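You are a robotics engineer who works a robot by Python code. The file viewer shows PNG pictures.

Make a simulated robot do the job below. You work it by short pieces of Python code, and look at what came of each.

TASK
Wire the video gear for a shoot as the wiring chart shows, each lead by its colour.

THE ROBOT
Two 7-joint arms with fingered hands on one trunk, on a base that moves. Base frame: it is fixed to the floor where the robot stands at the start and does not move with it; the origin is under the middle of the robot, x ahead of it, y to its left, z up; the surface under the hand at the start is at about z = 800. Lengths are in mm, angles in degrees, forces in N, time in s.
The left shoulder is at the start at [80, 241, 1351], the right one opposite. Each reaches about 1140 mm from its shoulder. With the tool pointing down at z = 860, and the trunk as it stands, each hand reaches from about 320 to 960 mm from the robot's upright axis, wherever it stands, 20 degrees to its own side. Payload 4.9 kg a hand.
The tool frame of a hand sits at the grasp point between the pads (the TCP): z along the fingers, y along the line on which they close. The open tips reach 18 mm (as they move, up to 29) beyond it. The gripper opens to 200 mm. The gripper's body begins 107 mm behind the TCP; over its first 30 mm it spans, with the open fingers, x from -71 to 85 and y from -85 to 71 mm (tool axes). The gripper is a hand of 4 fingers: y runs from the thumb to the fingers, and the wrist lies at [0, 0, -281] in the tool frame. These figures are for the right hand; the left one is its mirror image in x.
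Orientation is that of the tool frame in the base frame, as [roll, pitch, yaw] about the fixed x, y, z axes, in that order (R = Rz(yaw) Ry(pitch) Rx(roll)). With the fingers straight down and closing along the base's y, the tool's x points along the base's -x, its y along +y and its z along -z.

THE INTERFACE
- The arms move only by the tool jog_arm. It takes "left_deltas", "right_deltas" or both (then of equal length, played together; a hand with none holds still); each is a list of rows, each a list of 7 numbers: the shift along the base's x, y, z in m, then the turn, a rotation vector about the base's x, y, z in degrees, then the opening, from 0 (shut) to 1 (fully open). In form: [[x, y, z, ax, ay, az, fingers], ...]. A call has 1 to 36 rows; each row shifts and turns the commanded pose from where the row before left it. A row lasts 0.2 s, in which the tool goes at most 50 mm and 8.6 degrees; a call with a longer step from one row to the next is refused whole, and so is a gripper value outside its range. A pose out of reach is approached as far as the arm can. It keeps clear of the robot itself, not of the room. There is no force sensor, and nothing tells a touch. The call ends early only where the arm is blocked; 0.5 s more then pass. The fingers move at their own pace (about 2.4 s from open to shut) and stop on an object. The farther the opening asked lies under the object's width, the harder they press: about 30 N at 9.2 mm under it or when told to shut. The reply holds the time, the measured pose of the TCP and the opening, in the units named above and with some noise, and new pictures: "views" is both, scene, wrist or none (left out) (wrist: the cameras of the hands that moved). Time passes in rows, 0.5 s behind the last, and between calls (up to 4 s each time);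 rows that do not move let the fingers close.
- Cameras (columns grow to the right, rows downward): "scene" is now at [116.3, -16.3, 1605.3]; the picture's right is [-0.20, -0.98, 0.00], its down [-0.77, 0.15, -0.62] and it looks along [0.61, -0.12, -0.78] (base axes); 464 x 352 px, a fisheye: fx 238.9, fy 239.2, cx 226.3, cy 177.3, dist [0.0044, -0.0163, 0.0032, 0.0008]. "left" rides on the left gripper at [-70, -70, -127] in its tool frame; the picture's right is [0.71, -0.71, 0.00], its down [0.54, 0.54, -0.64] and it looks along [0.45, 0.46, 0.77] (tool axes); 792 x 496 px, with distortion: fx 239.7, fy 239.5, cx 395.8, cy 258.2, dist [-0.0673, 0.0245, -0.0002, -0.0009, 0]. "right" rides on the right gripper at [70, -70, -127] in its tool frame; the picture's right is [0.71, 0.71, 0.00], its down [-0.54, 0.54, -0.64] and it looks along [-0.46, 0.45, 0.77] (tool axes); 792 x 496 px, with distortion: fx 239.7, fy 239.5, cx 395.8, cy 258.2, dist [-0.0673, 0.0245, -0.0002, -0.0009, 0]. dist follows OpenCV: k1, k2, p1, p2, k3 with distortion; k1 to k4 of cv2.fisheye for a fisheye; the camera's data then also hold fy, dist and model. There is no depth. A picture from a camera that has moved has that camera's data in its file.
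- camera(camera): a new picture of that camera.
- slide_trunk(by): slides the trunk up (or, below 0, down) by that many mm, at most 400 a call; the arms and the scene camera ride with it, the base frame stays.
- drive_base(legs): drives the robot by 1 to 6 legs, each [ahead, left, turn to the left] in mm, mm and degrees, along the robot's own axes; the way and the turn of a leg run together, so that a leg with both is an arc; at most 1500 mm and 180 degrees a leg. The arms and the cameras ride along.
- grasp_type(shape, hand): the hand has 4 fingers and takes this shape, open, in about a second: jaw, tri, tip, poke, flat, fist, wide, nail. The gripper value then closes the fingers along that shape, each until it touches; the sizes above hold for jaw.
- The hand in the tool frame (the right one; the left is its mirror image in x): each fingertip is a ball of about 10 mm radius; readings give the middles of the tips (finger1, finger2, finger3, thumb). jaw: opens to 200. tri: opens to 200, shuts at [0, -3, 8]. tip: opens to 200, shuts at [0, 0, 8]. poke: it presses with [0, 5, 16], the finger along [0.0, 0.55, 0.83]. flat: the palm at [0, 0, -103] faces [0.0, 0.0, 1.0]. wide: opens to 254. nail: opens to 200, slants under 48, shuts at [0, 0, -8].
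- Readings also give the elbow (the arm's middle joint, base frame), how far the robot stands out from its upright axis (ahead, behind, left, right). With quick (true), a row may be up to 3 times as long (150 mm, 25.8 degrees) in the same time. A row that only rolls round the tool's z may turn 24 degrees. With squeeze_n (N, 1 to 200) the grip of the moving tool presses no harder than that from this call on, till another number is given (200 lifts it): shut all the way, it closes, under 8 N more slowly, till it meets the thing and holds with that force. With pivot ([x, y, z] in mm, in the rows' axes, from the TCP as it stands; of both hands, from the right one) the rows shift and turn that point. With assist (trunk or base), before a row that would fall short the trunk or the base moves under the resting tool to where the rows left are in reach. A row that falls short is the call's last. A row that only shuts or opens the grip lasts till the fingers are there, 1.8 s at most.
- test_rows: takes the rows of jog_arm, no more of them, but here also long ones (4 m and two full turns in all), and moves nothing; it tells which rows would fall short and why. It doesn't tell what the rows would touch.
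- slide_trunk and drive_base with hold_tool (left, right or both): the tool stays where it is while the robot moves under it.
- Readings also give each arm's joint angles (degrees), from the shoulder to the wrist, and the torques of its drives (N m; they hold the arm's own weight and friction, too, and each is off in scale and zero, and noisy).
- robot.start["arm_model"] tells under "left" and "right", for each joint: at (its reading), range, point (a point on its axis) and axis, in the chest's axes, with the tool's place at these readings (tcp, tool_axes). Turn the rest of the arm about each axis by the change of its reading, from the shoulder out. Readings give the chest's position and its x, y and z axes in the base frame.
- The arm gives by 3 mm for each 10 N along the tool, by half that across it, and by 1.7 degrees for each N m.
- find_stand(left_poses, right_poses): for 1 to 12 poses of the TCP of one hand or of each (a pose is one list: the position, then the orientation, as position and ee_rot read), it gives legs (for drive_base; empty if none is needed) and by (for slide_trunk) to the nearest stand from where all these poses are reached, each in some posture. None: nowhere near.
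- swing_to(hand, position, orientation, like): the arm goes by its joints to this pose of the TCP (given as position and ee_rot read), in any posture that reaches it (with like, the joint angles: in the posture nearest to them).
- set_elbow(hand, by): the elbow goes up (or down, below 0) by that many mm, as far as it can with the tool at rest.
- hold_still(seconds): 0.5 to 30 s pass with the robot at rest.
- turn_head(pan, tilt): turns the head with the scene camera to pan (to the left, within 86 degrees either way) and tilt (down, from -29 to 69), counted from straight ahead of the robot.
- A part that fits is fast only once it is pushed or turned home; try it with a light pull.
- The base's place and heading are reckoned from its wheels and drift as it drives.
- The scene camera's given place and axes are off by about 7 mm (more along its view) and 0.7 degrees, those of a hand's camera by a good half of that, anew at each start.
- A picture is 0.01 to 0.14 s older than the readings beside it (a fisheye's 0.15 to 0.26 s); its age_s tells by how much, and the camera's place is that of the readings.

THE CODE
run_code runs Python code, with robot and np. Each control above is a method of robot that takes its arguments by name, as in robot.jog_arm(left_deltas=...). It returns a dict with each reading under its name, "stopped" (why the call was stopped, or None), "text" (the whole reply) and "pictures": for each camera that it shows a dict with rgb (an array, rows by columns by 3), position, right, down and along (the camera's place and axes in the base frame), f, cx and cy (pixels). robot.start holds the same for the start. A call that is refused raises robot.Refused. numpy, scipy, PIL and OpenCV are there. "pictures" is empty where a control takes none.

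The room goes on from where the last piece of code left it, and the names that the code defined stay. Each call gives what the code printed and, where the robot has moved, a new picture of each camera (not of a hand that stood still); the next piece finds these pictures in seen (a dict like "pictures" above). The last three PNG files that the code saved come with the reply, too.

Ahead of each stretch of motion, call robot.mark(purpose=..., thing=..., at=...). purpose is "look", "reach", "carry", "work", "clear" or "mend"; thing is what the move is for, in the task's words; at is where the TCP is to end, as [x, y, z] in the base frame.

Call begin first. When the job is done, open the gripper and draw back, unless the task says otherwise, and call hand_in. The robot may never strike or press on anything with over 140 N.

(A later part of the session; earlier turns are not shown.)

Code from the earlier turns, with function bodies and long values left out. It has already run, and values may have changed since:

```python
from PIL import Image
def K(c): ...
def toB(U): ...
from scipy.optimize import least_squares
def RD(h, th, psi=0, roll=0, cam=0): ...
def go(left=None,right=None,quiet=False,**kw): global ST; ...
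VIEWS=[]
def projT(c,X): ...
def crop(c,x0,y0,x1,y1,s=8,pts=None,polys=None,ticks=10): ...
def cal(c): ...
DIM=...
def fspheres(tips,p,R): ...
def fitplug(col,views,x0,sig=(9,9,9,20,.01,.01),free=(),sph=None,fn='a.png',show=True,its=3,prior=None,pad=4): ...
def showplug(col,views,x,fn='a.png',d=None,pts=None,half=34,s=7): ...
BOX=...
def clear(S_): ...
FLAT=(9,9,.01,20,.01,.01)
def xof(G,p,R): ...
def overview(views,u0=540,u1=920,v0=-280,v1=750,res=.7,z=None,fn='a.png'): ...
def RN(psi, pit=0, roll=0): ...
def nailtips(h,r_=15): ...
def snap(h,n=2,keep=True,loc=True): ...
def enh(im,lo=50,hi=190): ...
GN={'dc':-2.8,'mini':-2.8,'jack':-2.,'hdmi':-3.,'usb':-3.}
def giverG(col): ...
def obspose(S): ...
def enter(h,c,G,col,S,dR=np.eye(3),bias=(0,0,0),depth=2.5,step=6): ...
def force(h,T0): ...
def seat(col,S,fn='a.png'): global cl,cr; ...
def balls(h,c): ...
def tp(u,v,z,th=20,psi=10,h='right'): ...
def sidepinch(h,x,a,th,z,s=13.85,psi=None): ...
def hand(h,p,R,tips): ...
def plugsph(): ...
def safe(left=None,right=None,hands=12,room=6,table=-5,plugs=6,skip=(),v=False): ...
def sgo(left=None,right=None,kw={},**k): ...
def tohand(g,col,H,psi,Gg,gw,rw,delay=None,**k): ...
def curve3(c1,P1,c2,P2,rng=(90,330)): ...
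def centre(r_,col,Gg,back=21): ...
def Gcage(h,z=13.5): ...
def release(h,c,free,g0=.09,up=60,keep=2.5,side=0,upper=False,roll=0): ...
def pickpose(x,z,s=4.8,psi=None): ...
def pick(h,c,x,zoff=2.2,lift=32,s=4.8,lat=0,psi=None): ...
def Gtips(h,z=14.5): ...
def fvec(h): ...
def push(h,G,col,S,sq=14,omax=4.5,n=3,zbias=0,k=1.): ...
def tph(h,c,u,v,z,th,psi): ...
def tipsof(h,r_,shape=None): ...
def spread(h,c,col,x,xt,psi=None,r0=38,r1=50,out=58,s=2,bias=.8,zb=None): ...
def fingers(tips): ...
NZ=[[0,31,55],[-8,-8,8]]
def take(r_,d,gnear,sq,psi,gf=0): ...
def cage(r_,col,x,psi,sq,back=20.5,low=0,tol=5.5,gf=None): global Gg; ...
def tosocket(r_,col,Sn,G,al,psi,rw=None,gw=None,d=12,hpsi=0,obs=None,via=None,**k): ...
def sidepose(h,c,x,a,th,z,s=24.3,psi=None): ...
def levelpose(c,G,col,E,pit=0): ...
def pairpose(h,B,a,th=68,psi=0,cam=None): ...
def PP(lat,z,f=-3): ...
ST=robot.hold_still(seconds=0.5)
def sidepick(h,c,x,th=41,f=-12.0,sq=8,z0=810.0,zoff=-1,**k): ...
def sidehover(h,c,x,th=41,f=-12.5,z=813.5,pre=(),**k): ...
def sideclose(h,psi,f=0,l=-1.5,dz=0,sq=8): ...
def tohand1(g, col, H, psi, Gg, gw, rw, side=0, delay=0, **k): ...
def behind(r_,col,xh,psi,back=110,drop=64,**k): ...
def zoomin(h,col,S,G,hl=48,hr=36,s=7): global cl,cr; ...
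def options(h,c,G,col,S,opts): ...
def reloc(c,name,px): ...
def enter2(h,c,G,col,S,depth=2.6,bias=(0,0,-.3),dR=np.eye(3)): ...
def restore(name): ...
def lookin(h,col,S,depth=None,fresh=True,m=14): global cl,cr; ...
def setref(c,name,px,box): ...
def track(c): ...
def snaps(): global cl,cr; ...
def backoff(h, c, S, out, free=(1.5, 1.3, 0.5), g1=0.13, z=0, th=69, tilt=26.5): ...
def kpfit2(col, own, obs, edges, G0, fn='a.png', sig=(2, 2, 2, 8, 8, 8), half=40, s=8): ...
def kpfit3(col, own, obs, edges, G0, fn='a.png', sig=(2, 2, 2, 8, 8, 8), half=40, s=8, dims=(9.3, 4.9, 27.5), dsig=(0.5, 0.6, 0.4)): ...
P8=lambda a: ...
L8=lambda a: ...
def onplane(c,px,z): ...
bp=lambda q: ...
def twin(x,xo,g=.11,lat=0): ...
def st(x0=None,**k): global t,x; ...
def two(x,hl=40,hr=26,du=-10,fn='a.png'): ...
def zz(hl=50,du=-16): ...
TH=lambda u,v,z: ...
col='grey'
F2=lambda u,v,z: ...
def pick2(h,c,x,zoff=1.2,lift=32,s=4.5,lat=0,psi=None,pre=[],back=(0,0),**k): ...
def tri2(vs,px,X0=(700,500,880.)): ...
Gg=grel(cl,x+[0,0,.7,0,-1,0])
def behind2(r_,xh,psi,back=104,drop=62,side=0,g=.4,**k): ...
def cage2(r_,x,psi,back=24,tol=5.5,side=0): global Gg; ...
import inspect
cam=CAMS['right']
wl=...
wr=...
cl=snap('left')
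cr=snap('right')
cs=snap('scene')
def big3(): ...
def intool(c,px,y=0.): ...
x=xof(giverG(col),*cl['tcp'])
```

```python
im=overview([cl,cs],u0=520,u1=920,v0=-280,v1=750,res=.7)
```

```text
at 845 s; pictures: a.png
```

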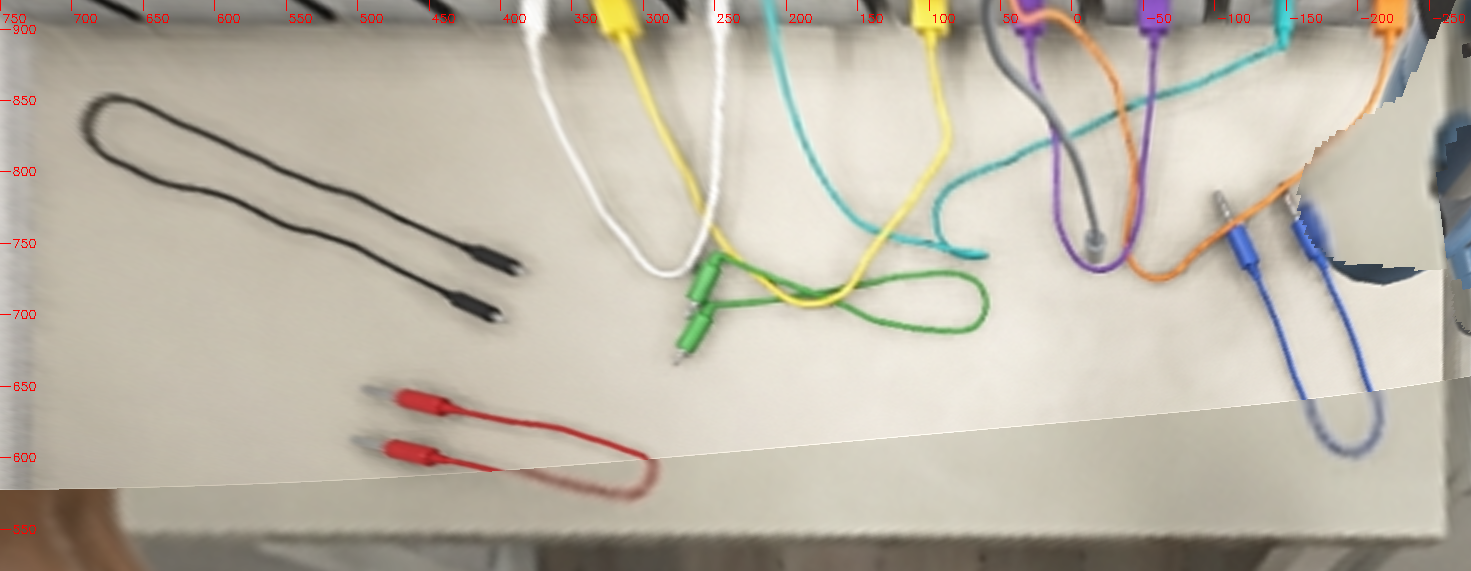

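```python
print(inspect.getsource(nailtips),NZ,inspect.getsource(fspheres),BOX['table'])
print(tipsof('left',21),ST['left_fingertips'])
print(clear(hand('left',np.array([615,225,801.]),RN(85),np.array(ST['left_fingertips'])))['table'])
import linecache,re
ks=sorted([k for k in linecache.cache if re.fullmatch(r'code\d+',k)],key=lambda k:int(k[4:]))
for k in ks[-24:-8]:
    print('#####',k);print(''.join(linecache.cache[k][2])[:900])
```

```text
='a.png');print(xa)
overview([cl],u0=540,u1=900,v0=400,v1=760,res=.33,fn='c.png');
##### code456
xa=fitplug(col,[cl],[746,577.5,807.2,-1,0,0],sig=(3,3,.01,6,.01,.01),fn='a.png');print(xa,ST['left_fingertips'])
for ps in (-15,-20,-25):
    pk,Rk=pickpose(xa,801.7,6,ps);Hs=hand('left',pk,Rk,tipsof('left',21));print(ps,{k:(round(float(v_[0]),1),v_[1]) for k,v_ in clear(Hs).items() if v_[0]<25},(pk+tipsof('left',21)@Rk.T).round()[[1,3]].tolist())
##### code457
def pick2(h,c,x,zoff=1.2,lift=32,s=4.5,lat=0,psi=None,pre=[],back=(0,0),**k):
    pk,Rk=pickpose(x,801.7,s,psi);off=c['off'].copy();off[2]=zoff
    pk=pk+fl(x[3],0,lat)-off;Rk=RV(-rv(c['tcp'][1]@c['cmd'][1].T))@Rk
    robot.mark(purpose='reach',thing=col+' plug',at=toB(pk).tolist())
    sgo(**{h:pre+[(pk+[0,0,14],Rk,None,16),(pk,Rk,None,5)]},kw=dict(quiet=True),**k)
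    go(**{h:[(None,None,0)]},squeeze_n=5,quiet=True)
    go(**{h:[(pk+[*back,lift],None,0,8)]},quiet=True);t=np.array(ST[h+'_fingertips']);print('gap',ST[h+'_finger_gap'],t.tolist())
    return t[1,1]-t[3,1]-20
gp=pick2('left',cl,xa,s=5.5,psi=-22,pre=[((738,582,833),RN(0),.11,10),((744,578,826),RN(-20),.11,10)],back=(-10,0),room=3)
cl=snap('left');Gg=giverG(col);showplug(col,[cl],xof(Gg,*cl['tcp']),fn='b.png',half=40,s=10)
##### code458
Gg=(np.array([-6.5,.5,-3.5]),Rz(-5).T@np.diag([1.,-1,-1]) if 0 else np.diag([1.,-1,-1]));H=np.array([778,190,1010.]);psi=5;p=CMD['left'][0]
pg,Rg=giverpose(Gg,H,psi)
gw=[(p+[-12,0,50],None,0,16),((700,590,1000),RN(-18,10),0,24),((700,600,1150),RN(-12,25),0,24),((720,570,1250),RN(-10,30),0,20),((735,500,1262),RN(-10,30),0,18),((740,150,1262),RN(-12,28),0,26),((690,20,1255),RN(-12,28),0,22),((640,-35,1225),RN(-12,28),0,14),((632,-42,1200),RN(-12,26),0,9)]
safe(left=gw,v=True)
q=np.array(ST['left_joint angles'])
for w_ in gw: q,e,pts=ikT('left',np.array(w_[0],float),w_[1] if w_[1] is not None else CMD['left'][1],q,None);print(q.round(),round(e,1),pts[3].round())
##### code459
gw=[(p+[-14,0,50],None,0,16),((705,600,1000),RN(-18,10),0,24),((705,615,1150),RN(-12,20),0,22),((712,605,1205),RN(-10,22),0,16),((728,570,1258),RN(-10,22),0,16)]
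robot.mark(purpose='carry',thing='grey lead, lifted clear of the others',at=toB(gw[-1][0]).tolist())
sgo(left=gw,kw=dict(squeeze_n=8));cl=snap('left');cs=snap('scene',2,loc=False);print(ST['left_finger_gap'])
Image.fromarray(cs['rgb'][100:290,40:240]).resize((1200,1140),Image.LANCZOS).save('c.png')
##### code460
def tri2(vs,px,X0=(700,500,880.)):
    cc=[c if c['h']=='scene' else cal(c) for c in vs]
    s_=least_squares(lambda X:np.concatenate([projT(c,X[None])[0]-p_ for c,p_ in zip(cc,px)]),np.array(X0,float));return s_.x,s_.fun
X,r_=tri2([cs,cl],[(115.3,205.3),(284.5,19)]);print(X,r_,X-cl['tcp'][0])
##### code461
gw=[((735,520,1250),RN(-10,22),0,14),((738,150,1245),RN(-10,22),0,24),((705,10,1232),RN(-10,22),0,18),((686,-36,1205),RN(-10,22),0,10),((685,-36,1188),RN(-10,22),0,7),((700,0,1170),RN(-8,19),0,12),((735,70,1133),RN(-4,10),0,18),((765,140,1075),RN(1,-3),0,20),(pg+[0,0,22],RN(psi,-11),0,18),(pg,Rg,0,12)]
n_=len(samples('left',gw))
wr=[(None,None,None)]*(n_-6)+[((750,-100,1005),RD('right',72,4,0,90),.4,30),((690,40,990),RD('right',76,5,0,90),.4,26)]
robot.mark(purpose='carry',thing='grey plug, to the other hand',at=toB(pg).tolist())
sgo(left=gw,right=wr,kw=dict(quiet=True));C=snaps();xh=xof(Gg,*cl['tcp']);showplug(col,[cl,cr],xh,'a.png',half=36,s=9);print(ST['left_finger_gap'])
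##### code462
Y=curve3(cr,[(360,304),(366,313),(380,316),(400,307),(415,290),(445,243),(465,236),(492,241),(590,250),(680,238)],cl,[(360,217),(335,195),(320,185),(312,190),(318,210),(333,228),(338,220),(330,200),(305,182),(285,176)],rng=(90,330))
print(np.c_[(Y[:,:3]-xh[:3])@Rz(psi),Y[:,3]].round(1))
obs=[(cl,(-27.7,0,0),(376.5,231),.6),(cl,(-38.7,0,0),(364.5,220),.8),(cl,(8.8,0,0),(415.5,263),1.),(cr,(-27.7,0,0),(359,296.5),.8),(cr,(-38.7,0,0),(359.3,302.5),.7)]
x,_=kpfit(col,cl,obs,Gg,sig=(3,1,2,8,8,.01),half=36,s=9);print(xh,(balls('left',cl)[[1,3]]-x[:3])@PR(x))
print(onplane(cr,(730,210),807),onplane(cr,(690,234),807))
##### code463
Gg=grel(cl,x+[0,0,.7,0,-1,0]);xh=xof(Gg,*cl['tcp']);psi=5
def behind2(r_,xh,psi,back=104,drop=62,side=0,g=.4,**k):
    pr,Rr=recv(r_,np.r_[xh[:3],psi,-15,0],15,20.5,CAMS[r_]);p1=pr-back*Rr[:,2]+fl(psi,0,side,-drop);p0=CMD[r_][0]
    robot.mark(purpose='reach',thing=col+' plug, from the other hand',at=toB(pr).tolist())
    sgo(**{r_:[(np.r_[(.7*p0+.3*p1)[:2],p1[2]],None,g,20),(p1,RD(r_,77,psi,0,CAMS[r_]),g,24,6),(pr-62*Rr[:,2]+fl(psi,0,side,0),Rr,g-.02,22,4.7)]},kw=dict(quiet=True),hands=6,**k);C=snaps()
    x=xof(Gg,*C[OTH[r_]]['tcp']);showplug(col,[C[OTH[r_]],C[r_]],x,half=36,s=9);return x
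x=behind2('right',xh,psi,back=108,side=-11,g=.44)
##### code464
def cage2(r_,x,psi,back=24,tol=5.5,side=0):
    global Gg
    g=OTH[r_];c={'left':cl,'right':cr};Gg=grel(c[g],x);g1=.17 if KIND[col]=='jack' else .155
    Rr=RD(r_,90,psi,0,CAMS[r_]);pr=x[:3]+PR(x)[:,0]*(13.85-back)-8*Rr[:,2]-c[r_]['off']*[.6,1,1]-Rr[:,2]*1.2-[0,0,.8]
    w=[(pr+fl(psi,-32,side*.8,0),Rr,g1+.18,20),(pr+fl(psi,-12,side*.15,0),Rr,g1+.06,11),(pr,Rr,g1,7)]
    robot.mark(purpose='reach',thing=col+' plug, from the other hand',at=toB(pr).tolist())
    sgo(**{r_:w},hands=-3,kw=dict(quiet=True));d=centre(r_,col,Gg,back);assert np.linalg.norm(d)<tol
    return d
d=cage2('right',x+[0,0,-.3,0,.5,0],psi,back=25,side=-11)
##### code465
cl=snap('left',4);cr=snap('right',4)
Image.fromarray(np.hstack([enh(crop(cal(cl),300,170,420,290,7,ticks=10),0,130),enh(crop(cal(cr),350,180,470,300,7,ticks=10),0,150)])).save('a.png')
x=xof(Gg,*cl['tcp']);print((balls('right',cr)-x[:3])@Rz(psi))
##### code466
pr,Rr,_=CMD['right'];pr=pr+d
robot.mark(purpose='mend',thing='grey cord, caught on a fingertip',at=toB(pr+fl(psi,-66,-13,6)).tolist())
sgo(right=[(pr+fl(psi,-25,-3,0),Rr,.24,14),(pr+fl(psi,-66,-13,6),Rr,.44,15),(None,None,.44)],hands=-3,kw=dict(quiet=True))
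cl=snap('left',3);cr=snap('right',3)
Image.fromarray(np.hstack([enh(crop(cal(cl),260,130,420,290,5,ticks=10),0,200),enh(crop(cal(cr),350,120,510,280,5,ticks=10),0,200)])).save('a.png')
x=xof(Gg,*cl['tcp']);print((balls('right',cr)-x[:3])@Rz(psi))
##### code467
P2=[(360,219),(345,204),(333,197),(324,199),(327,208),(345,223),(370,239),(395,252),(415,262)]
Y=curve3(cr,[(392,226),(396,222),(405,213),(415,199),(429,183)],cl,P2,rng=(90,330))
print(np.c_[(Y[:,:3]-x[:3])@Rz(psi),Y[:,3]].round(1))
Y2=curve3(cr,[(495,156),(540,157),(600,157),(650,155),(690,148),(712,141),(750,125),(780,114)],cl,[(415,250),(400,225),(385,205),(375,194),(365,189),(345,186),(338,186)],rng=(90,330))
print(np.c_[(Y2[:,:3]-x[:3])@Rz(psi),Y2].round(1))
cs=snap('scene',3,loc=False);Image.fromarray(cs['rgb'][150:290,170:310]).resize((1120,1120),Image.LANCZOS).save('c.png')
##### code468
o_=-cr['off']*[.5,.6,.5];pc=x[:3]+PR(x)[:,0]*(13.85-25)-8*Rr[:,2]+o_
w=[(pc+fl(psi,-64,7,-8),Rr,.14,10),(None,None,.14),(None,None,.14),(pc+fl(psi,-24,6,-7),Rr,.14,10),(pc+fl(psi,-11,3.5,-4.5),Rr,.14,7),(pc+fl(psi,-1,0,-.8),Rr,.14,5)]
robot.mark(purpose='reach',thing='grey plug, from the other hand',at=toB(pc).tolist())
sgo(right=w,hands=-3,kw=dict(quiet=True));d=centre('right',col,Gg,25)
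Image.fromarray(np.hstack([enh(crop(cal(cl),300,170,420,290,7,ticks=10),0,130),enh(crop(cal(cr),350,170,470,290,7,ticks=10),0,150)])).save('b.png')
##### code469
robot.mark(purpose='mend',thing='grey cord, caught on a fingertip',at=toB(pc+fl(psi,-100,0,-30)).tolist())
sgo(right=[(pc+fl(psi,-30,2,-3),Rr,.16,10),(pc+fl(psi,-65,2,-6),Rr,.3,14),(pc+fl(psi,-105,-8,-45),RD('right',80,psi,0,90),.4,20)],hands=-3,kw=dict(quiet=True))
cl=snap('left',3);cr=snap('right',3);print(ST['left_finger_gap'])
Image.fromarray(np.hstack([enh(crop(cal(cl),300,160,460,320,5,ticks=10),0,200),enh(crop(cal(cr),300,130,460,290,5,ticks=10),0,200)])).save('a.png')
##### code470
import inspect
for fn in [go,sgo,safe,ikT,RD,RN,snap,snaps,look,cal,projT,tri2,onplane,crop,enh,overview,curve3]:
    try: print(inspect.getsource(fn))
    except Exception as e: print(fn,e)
at 845 s; pictures: none, as the robot has not moved
```

```python
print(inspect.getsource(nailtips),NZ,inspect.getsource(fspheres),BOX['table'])
print(tipsof('left',21),ST['left_fingertips'])
print(clear(hand('left',np.array([615,225,801.]),RN(85),np.array(ST['left_fingertips'])))['table'])
print(ST['text'][:1500])
```

```text
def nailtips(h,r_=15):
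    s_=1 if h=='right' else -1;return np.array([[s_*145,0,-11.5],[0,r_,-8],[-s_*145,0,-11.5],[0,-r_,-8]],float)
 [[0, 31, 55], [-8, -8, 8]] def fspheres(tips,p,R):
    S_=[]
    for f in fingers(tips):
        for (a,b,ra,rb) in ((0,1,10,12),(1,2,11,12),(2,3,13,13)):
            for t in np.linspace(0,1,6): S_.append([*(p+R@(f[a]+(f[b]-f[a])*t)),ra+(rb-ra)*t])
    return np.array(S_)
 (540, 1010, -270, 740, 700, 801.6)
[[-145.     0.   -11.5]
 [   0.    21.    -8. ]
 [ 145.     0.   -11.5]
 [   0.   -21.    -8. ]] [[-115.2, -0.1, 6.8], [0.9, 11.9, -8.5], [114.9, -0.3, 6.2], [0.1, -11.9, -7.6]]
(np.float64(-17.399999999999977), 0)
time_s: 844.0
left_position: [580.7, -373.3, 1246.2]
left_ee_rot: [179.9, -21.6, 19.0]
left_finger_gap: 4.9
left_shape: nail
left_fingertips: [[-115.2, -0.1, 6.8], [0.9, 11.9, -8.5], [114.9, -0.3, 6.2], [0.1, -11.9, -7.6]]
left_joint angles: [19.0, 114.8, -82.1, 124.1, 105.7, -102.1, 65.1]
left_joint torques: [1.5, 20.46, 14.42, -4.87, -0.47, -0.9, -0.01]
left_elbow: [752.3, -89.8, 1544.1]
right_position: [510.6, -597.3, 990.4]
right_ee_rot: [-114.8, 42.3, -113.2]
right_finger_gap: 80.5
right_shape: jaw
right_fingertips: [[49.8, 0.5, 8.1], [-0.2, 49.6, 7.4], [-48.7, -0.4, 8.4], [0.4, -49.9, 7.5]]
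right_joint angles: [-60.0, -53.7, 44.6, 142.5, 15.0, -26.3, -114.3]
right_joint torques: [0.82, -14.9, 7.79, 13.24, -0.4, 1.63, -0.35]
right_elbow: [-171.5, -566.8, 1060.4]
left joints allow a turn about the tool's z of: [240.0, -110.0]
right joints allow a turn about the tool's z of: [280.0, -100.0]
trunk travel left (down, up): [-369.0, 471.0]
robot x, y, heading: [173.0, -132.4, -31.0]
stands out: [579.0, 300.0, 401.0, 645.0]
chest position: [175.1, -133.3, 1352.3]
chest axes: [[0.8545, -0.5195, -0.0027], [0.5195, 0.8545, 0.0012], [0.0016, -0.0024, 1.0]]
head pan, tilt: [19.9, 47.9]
at 845 s; pictures: none, as the robot has not moved
```

```python
for c in [c for c in VIEWS if c['h']=='left'][-42:]:
    print(c['tcp'][0].round(),c['tips'].round().astype(int).tolist())
```

```text
[758. 277. 915.] [[-146, 0, -13], [1, 30, -8], [146, 0, -13], [0, -30, -8]]
[758. 277. 915.] [[-146, 0, -13], [1, 30, -8], [146, 0, -13], [0, -30, -8]]
[688. 543. 838.] [[-146, 0, -13], [0, 21, -8], [146, 0, -13], [0, -21, -8]]
[689. 544. 831.] [[-146, 0, -13], [0, 23, -8], [146, 0, -13], [0, -27, -6]]
[692. 544. 832.] [[-122, 0, 3], [0, 12, -8], [122, 0, 3], [0, -13, -8]]
[ 777.  378. 1009.] [[-116, 0, 5], [0, 12, -8], [116, 0, 6], [0, -13, -8]]
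[ 777.  378. 1009.] [[-116, 0, 5], [0, 12, -8], [116, 0, 6], [0, -13, -8]]
[ 777.  378. 1009.] [[-116, 0, 5], [0, 12, -8], [116, 0, 6], [0, -13, -8]]
[ 778.  378. 1009.] [[-116, 0, 5], [0, 12, -8], [116, 0, 6], [0, -13, -8]]
[ 778.  378. 1007.] [[-116, 0, 5], [0, 11, -9], [116, 0, 6], [0, -14, -7]]
[ 811.  387. 1063.] [[-144, 0, -11], [0, 29, -8], [141, -1, -10], [0, -30, -7]]
[750. 423. 967.] [[-143, 0, -11], [0, 29, -8], [144, 0, -11], [0, -30, -7]]
[751. 422. 967.] [[-143, 0, -11], [0, 29, -8], [144, 0, -11], [0, -30, -7]]
[750. 423. 967.] [[-143, 0, -11], [0, 29, -8], [144, 0, -11], [0, -30, -7]]
[749. 424. 968.] [[-143, 0, -11], [0, 29, -8], [144, 0, -11], [0, -30, -7]]
[749. 424. 968.] [[-143, 0, -11], [0, 29, -8], [144, 0, -11], [0, -30, -7]]
[749. 424. 968.] [[-143, 0, -11], [0, 29, -8], [144, 0, -11], [0, -30, -7]]
[700. 527. 979.] [[-137, 0, -6], [0, 22, -8], [146, 0, -13], [0, -21, -9]]
[710. 502. 836.] [[-146, 0, -14], [0, 22, -8], [146, 0, -13], [0, -21, -9]]
[708. 504. 833.] [[-120, 0, 3], [0, 13, -8], [120, -1, 4], [0, -12, -9]]
[ 782.  253. 1005.] [[-116, 0, 6], [-1, 14, -10], [116, 0, 5], [0, -12, -10]]
[ 781.  253. 1005.] [[-116, 0, 6], [-1, 14, -10], [116, 0, 5], [0, -12, -10]]
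[ 782.  253. 1005.] [[-116, 0, 6], [-1, 14, -10], [116, 0, 5], [0, -12, -10]]
[752. 304. 967.] [[-144, 0, -11], [0, 30, -8], [146, 0, -13], [0, -30, -8]]
[752. 303. 967.] [[-144, 0, -11], [0, 30, -8], [146, 0, -13], [0, -30, -8]]
[752. 303. 967.] [[-144, 0, -11], [0, 30, -8], [146, 0, -13], [0, -30, -8]]
[751. 303. 967.] [[-144, 0, -11], [0, 30, -8], [146, 0, -13], [0, -30, -8]]
[751. 304. 967.] [[-144, 0, -11], [0, 30, -8], [146, 0, -13], [0, -30, -8]]
[681. 619. 859.] [[-144, 0, -11], [0, 55, 9], [146, 0, -13], [0, -56, 8]]
[685. 504. 875.] [[-144, 0, -12], [0, 34, -1], [140, 0, -9], [0, -35, -1]]
[746. 586. 838.] [[-146, 0, -13], [0, 23, -8], [143, 1, -10], [0, -24, -8]]
[745. 575. 832.] [[-122, 0, 4], [-1, 13, -9], [120, 0, 4], [0, -13, -9]]
[ 727.  569. 1259.] [[-115, 0, 7], [0, 12, -9], [115, 0, 6], [0, -11, -9]]
[ 782.  190. 1006.] [[-115, 0, 7], [-1, 12, -9], [115, 0, 6], [0, -11, -9]]
[ 782.  190. 1006.] [[-115, 0, 7], [-1, 12, -9], [115, 0, 6], [0, -11, -9]]
[ 782.  190. 1006.] [[-115, 0, 7], [-1, 12, -9], [115, 0, 6], [0, -11, -9]]
[ 782.  190. 1006.] [[-115, 0, 7], [-1, 12, -9], [115, 0, 6], [0, -11, -9]]
[ 782.  190. 1006.] [[-115, 0, 7], [0, 12, -9], [115, 0, 6], [0, -11, -9]]
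[ 783.  189. 1006.] [[-115, 0, 7], [1, 12, -8], [115, 0, 6], [0, -12, -8]]
[ 782.  190. 1006.] [[-115, 0, 7], [1, 12, -8], [115, 0, 6], [0, -12, -8]]
[ 782.  190. 1006.] [[-115, 0, 7], [1, 12, -8], [115, 0, 6], [0, -12, -8]]
[ 689.  -22. 1245.] [[-115, 0, 7], [1, 12, -8], [115, 0, 6], [0, -12, -8]]
at 845 s; pictures: none, as the robot has not moved
```

```python
wl=[((625,-70,1215),RN(70,14),0,18,5),((592,-92,1175),RN(80,10),0,13,5),((592,-90,1146),RN(82,10),0,9),((595,-55,1122),RN(82,6),0,13),((602,15,1078),RN(82,0),0,20),((612,90,1012),RN(82,-5),0,22),((622,155,940),RN(82,-6),0,22),((629,205,878),RN(82,-4),0,20),((633,233,838),RN(82,-1),0,14),((635,246,821),RN(82,0),0,8)]
safe(left=wl,v=True)
robot.mark(purpose='mend',thing='grey lead, laid out straight for a fresh grip',at=toB(np.array([635,246,821.])).tolist())
go(left=wl,squeeze_n=8);cl=snap('left');cr=snap('right');cs=snap('scene');print(ST['left_fingertips'])
overview([cl,cr,cs],u0=520,u1=800,v0=-240,v1=340,res=.4)
Image.fromarray(enh(crop(cal(cl),250,120,470,300,6),10,220)).save('b.png')
```

```text
{'l:table': (2.6, 43, 0)} 44 rows
left [  10.  105. -147.  123.   56. -101.   69.    0.] [ 42. 119. -83. 144. 113. -29. 104.   0.]
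left pos [634.77 246.58 824.2 ] err [-0.23  0.58  3.2 ] rot [-0.31 -0.06 -0.4 ] gap 5.9 q [  64.5   85.7 -128.3  133.8   58.2  -66.4   69.5] el [ 521.68  603.58 1287.  ]
left off [-0.24 -0.48  2.25] [-0.28 -0.04 -0.39] 1 sockets
no sockets
right off [-0.27 -0.23  0.18] [ 0.02  0.11 -0.04] 0 sockets
[[-115.2, -0.1, 6.8], [1.4, 12.2, -8.8], [114.9, -0.3, 6.2], [0.1, -11.9, -7.6]]
at 857 s; pictures: scene, left, a.png, b.png
```

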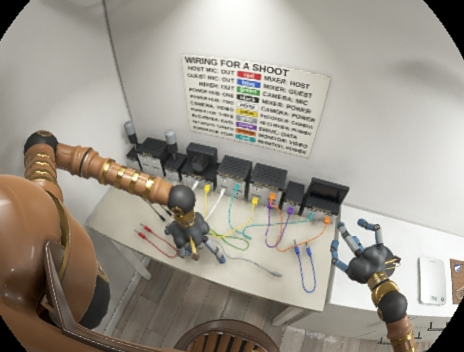

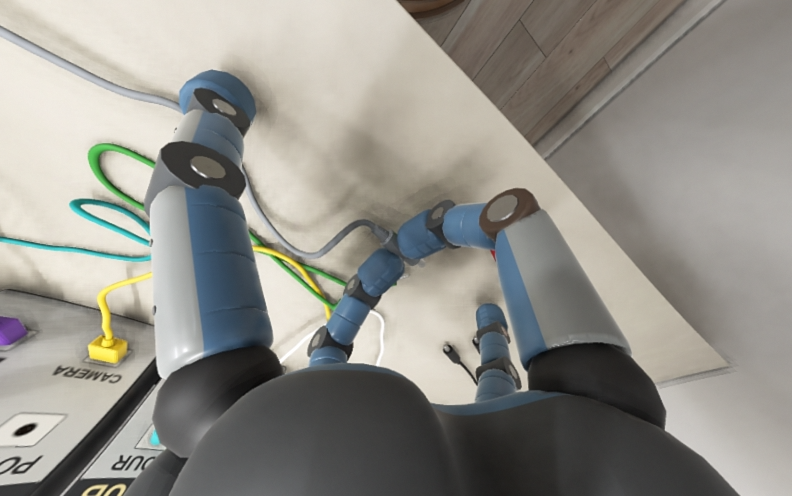

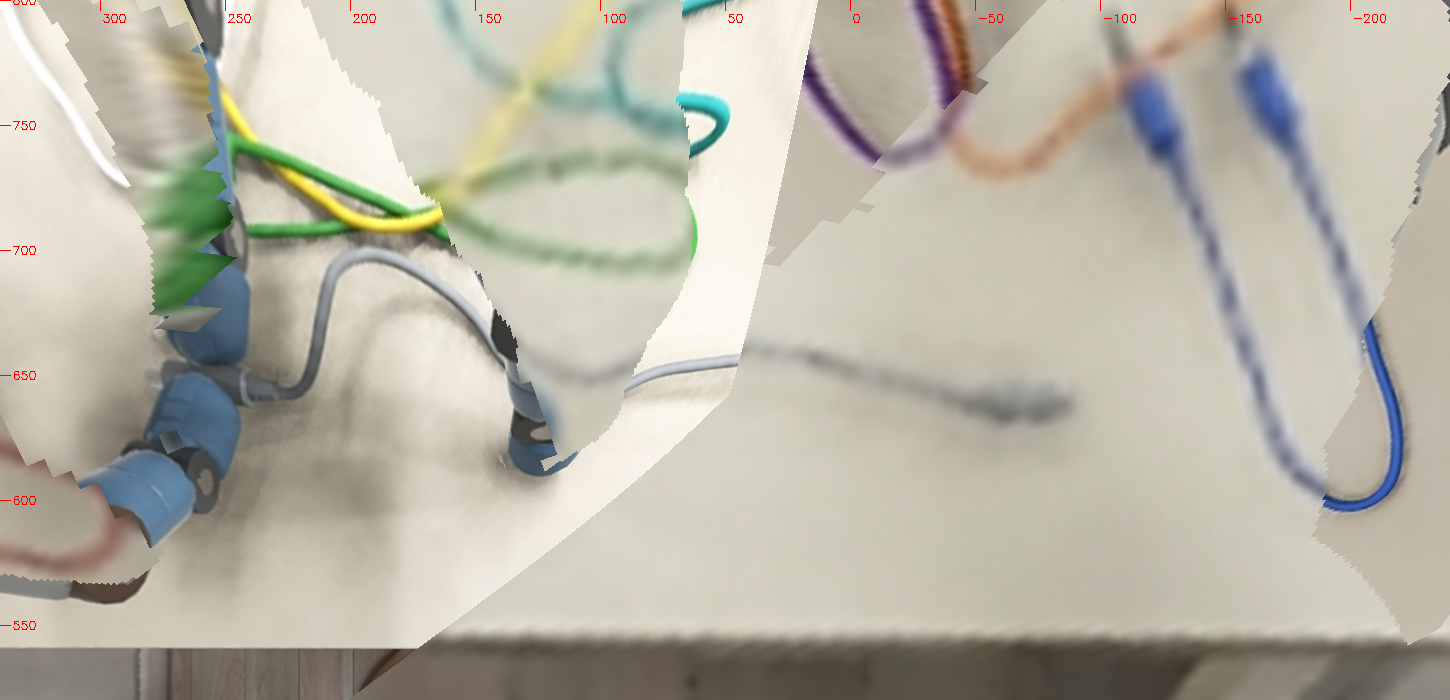

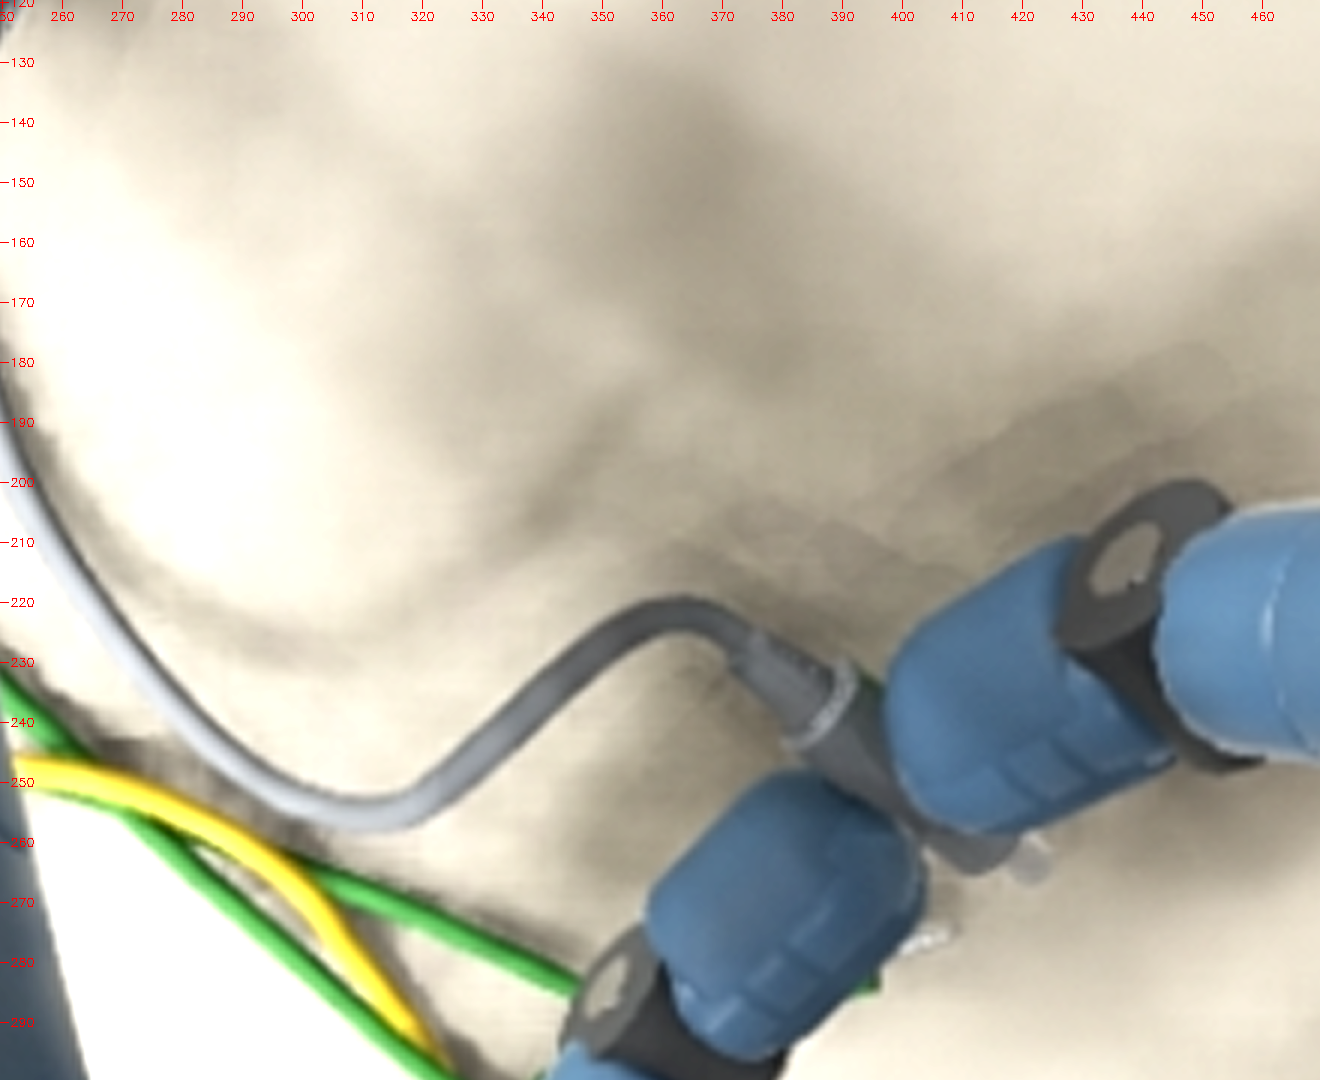

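```python
def lowpair(h,R,g):
    t=tipsof(h,10+100*g,'jaw')@R.T;i=np.argsort(t[:,2])[:2];return t[i].mean(0)
Rp=RD('right',48,88,0,cam);lp=lowpair('right',Rp,.05);print(lp)
ph=np.array([638,-66,850.])-lp
wr=[((690,-170,940),RD('right',60,56,0,cam),.2,30,7),(ph+[2,-8,18],Rp,.05,26,7),(ph,Rp,.05,12)]
safe(right=wr,v=True)
robot.mark(purpose='mend',thing='grey lead, its twin held down to straighten the cord',at=toB(ph-[0,0,32]).tolist())
go(right=wr);cr=snap('right')
xb=fitplug(col,[cr],[638,-66,807.2,-90,0,0],sig=FLAT,fn='a.png');print(xb)
overview([cr],u0=560,u1=740,v0=-140,v1=140,res=.3,fn='b.png');
```

```text
[ -0.04  -1.15 -13.24]
{} 12 rows
right [-105.  -62.   47.  128.   31.  -48. -172.    0.] [ -62.  -53.   58.  141.   75.  -27. -129.    1.]
right pos [639.65 -63.41 863.8 ] err [1.61 1.44 0.56] rot [0.1  0.05 0.06] gap 12.4 q [-103.9  -60.7   56.1  128.8   73.2  -43.8 -172.4] el [ 414.04 -626.96 1113.  ]
no sockets
right off [ 0.29  0.55 -0.04] [0.   0.   0.05] 0 sockets
[638.  -66.  807.2 -90.    0.    0. ]
at 860 s; pictures: scene, right, a.png, b.png
```

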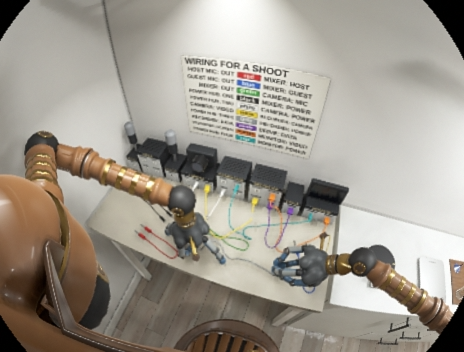

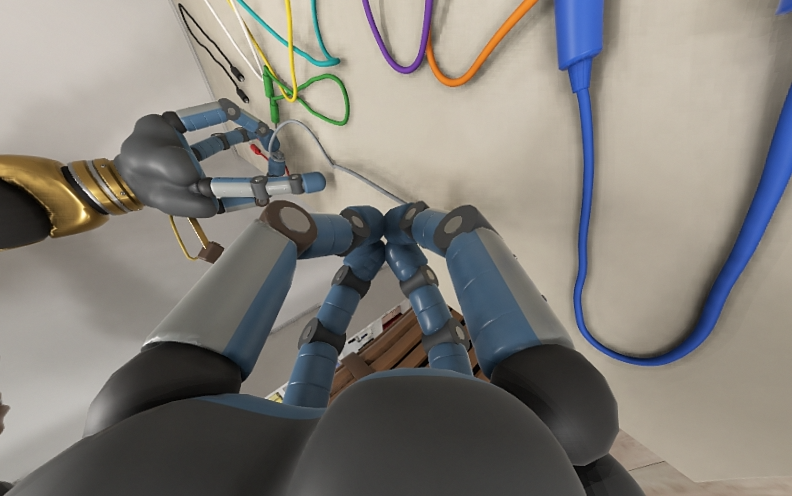

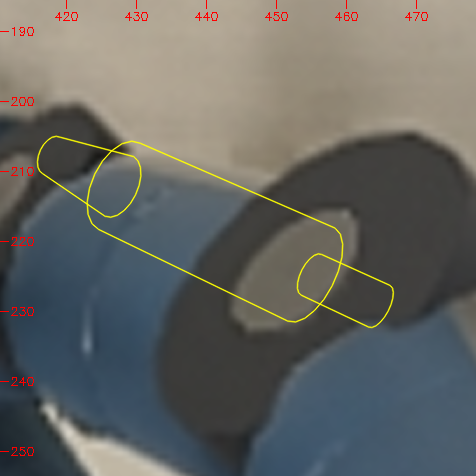

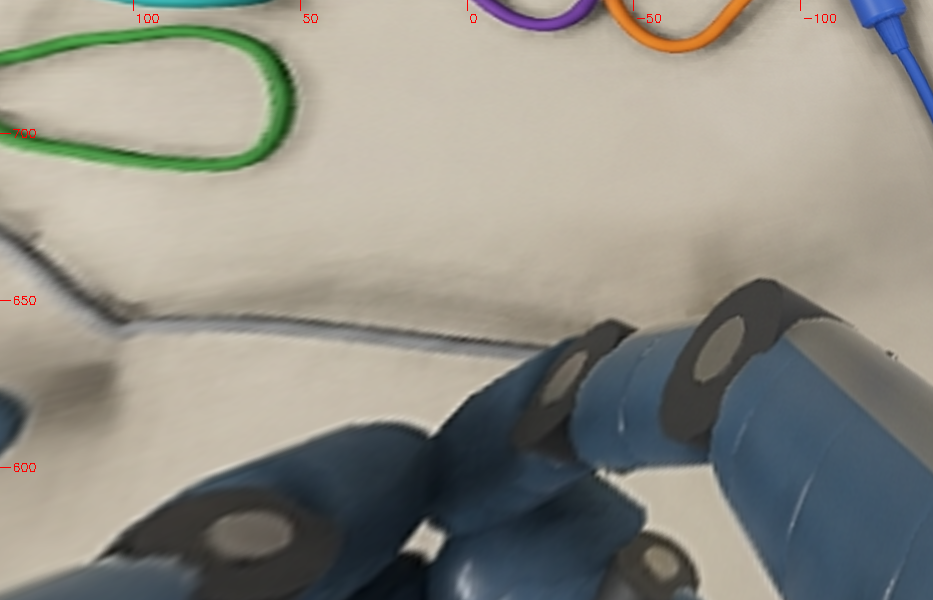

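```python
Rp=RD('right',48,84,0,cam);lp=lowpair('right',Rp,.05);pp=np.array([637,-69,817.3])-lp-[.8,.8,.3]
sgo(right=[(pp+[0,0,10],Rp,.05,12),(pp,Rp,.05,4)]);print(ST['right_fingertips'])
robot.mark(purpose='mend',thing='grey cord, drawn straight',at=toB(np.array([637,276,821.])).tolist())
sgo(left=[((636,266,821),RN(86),0,7),((636.5,276,821),RN(88),0,3.5)]);print(ST['left_fingertips'],ST['right_fingertips'])
cl=snap('left');cr=snap('right')
Image.fromarray(enh(crop(cal(cl),250,120,470,300,6),10,220)).save('b.png')
Image.fromarray(enh(crop(cal(cr),260,110,500,290,6),10,220)).save('a.png')
```

```text
{'r:table': (2.4, 4, 5)} 5 rows
right pos [636.43 -66.39 832.9 ] err [0.11 2.26 2.66] rot [0.04 0.1  0.21] gap 10.4 q [ -99.1  -56.1   52.6  126.8   68.4  -44.1 -172.6] el [ 379.7  -612.43 1082.8 ]
[[14.1, 0.0, 8.2], [-1.6, 12.8, 7.5], [-15.3, 0.0, 7.8], [0.0, -15.0, 7.9]]
{'l:table': (2.6, 0, 0)} 6 rows
left pos [637.46 277.91 823.6 ] err [0.96 1.91 2.6 ] rot [-0.6   0.02 -0.4 ] gap 5.8 q [  68.6   86.5 -128.8  132.8   58.8  -64.8   70.6] el [ 490.63  618.67 1297.  ]
[[-115.2, -0.1, 6.8], [2.1, 12.0, -9.0], [114.9, -0.3, 6.2], [0.1, -11.9, -7.6]] [[14.1, 0.0, 8.2], [-0.6, 15.0, 8.2], [-15.3, 0.0, 7.8], [0.0, -15.0, 7.9]]
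left off [0.99 0.78 2.96] [-0.59 -0.05 -0.4 ] 1 sockets
no sockets
right off [0.64 1.15 2.54] [0.03 0.11 0.28] 0 sockets
at 863 s; pictures: scene, right, left, b.png, a.png
```

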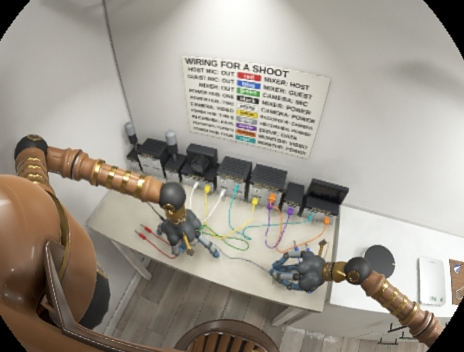

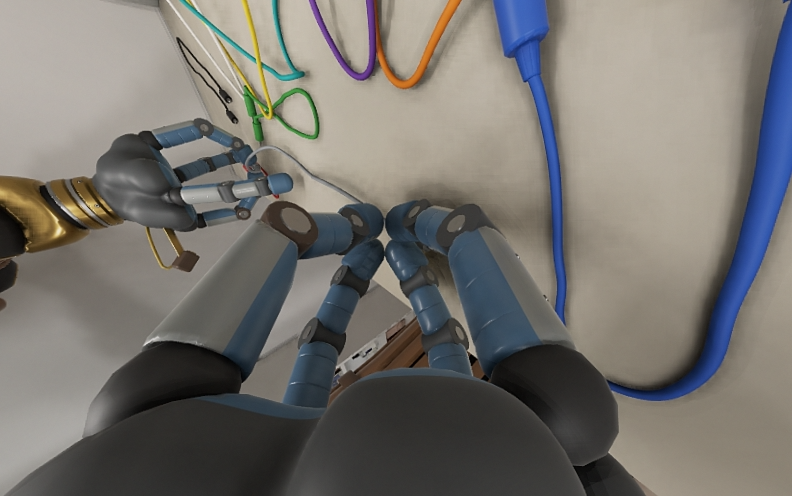

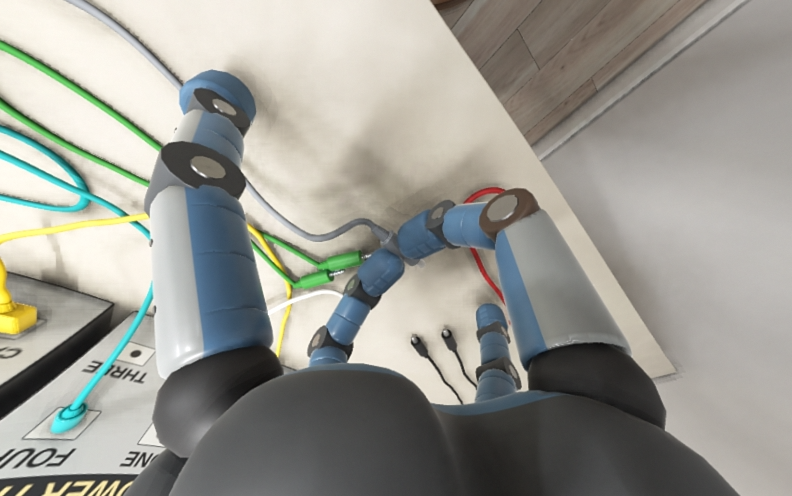

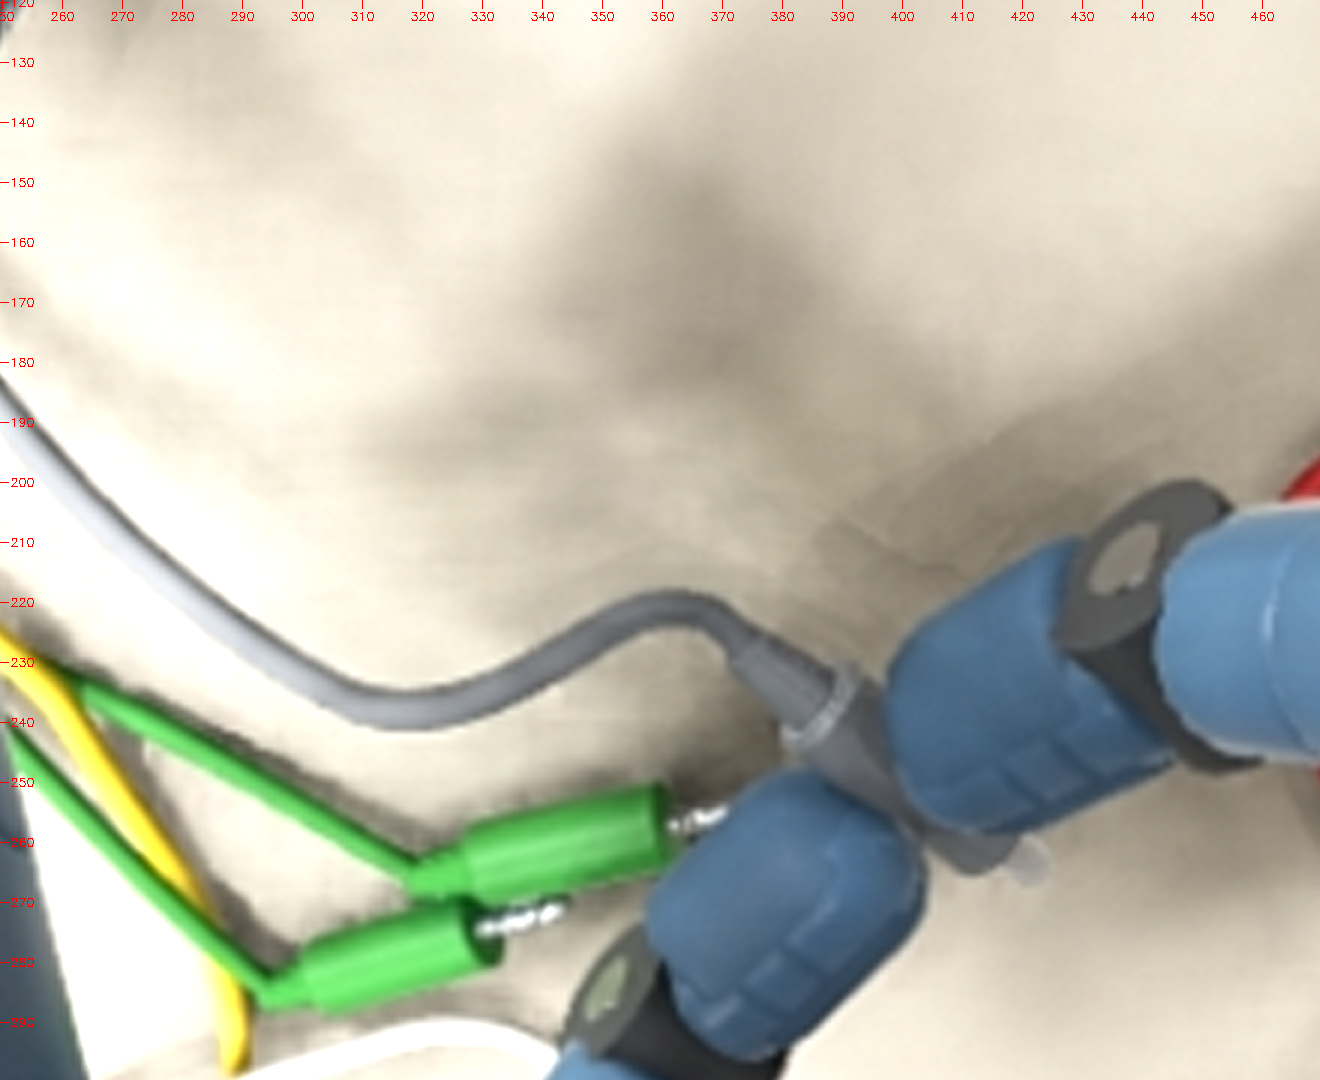

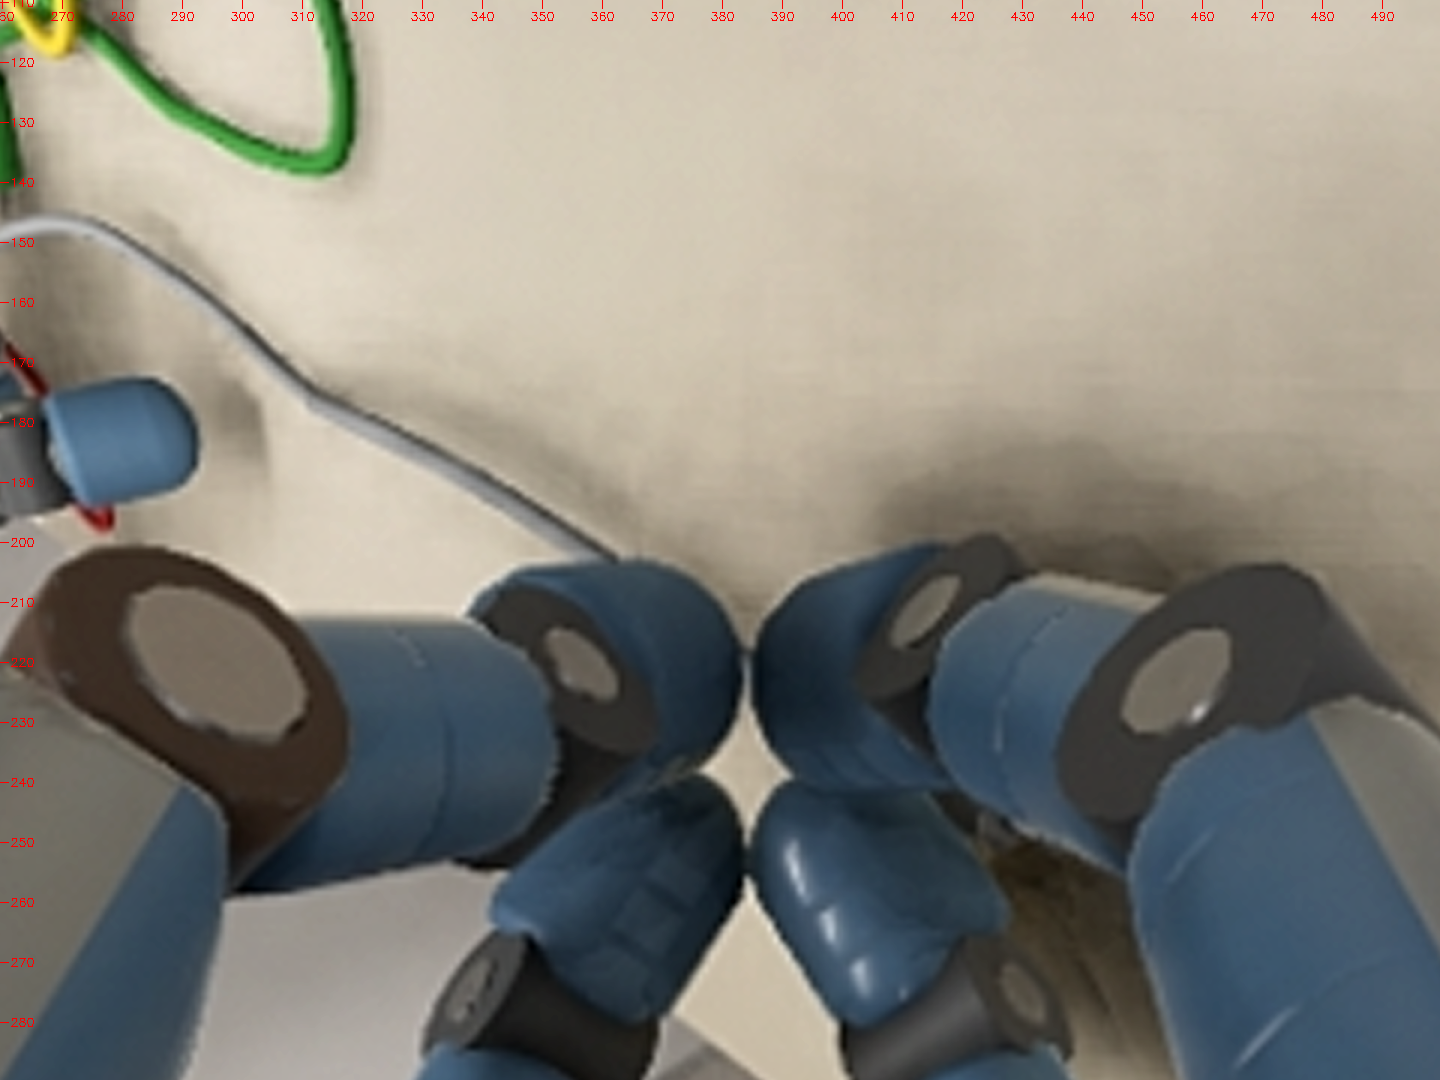

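```python
sgo(right=[(pp+[0,4,-3],Rp,.05,3)]);print(ST['right_fingertips'])
sgo(left=[((640,293,819.5),RN(90),0,4.5)]);print(ST['left_fingertips'],ST['right_fingertips'])
cl=snap('left');cr=snap('right')
Image.fromarray(enh(crop(cal(cl),250,120,470,300,6),10,220)).save('b.png')
Image.fromarray(enh(crop(cal(cr),260,110,500,290,6),10,220)).save('a.png')
```

```text
{'r:table': (-0.6, 1, 5)} 2 rows
right pos [637.66 -65.54 831.5 ] err [ 1.34 -0.88  4.26] rot [0.1  0.18 0.31] gap 10.2 q [ -99.4  -55.8   52.6  126.6   68.2  -44.1 -172.4] el [ 381.9 -612.4 1080.3]
[[14.1, 0.0, 8.2], [-1.1, 11.9, 6.5], [-15.3, 0.0, 7.8], [0.0, -15.0, 7.9]]
{'l:table': (1.1, 3, 0)} 4 rows
left pos [640.68 291.61 821.2 ] err [ 0.68 -1.39  1.7 ] rot [-0.6  0.  -0.5] gap 5.0 q [  70.2   86.8 -128.9  131.7   59.5  -63.9   69.6] el [ 479.2   627.44 1300.8 ]
[[-115.2, -0.1, 6.8], [1.5, 11.9, -9.0], [114.9, -0.3, 6.2], [0.1, -11.9, -7.6]] [[14.1, 0.0, 8.2], [-0.1, 12.7, 7.4], [-15.3, 0.0, 7.8], [0.0, -15.0, 7.9]]
left off [ 0.99 -1.6   1.74] [-0.59 -0.02 -0.54] 1 sockets
no sockets
right off [0.91 0.47 5.12] [0.23 0.15 0.3 ] 0 sockets
at 865 s; pictures: scene, left, b.png, a.png
```

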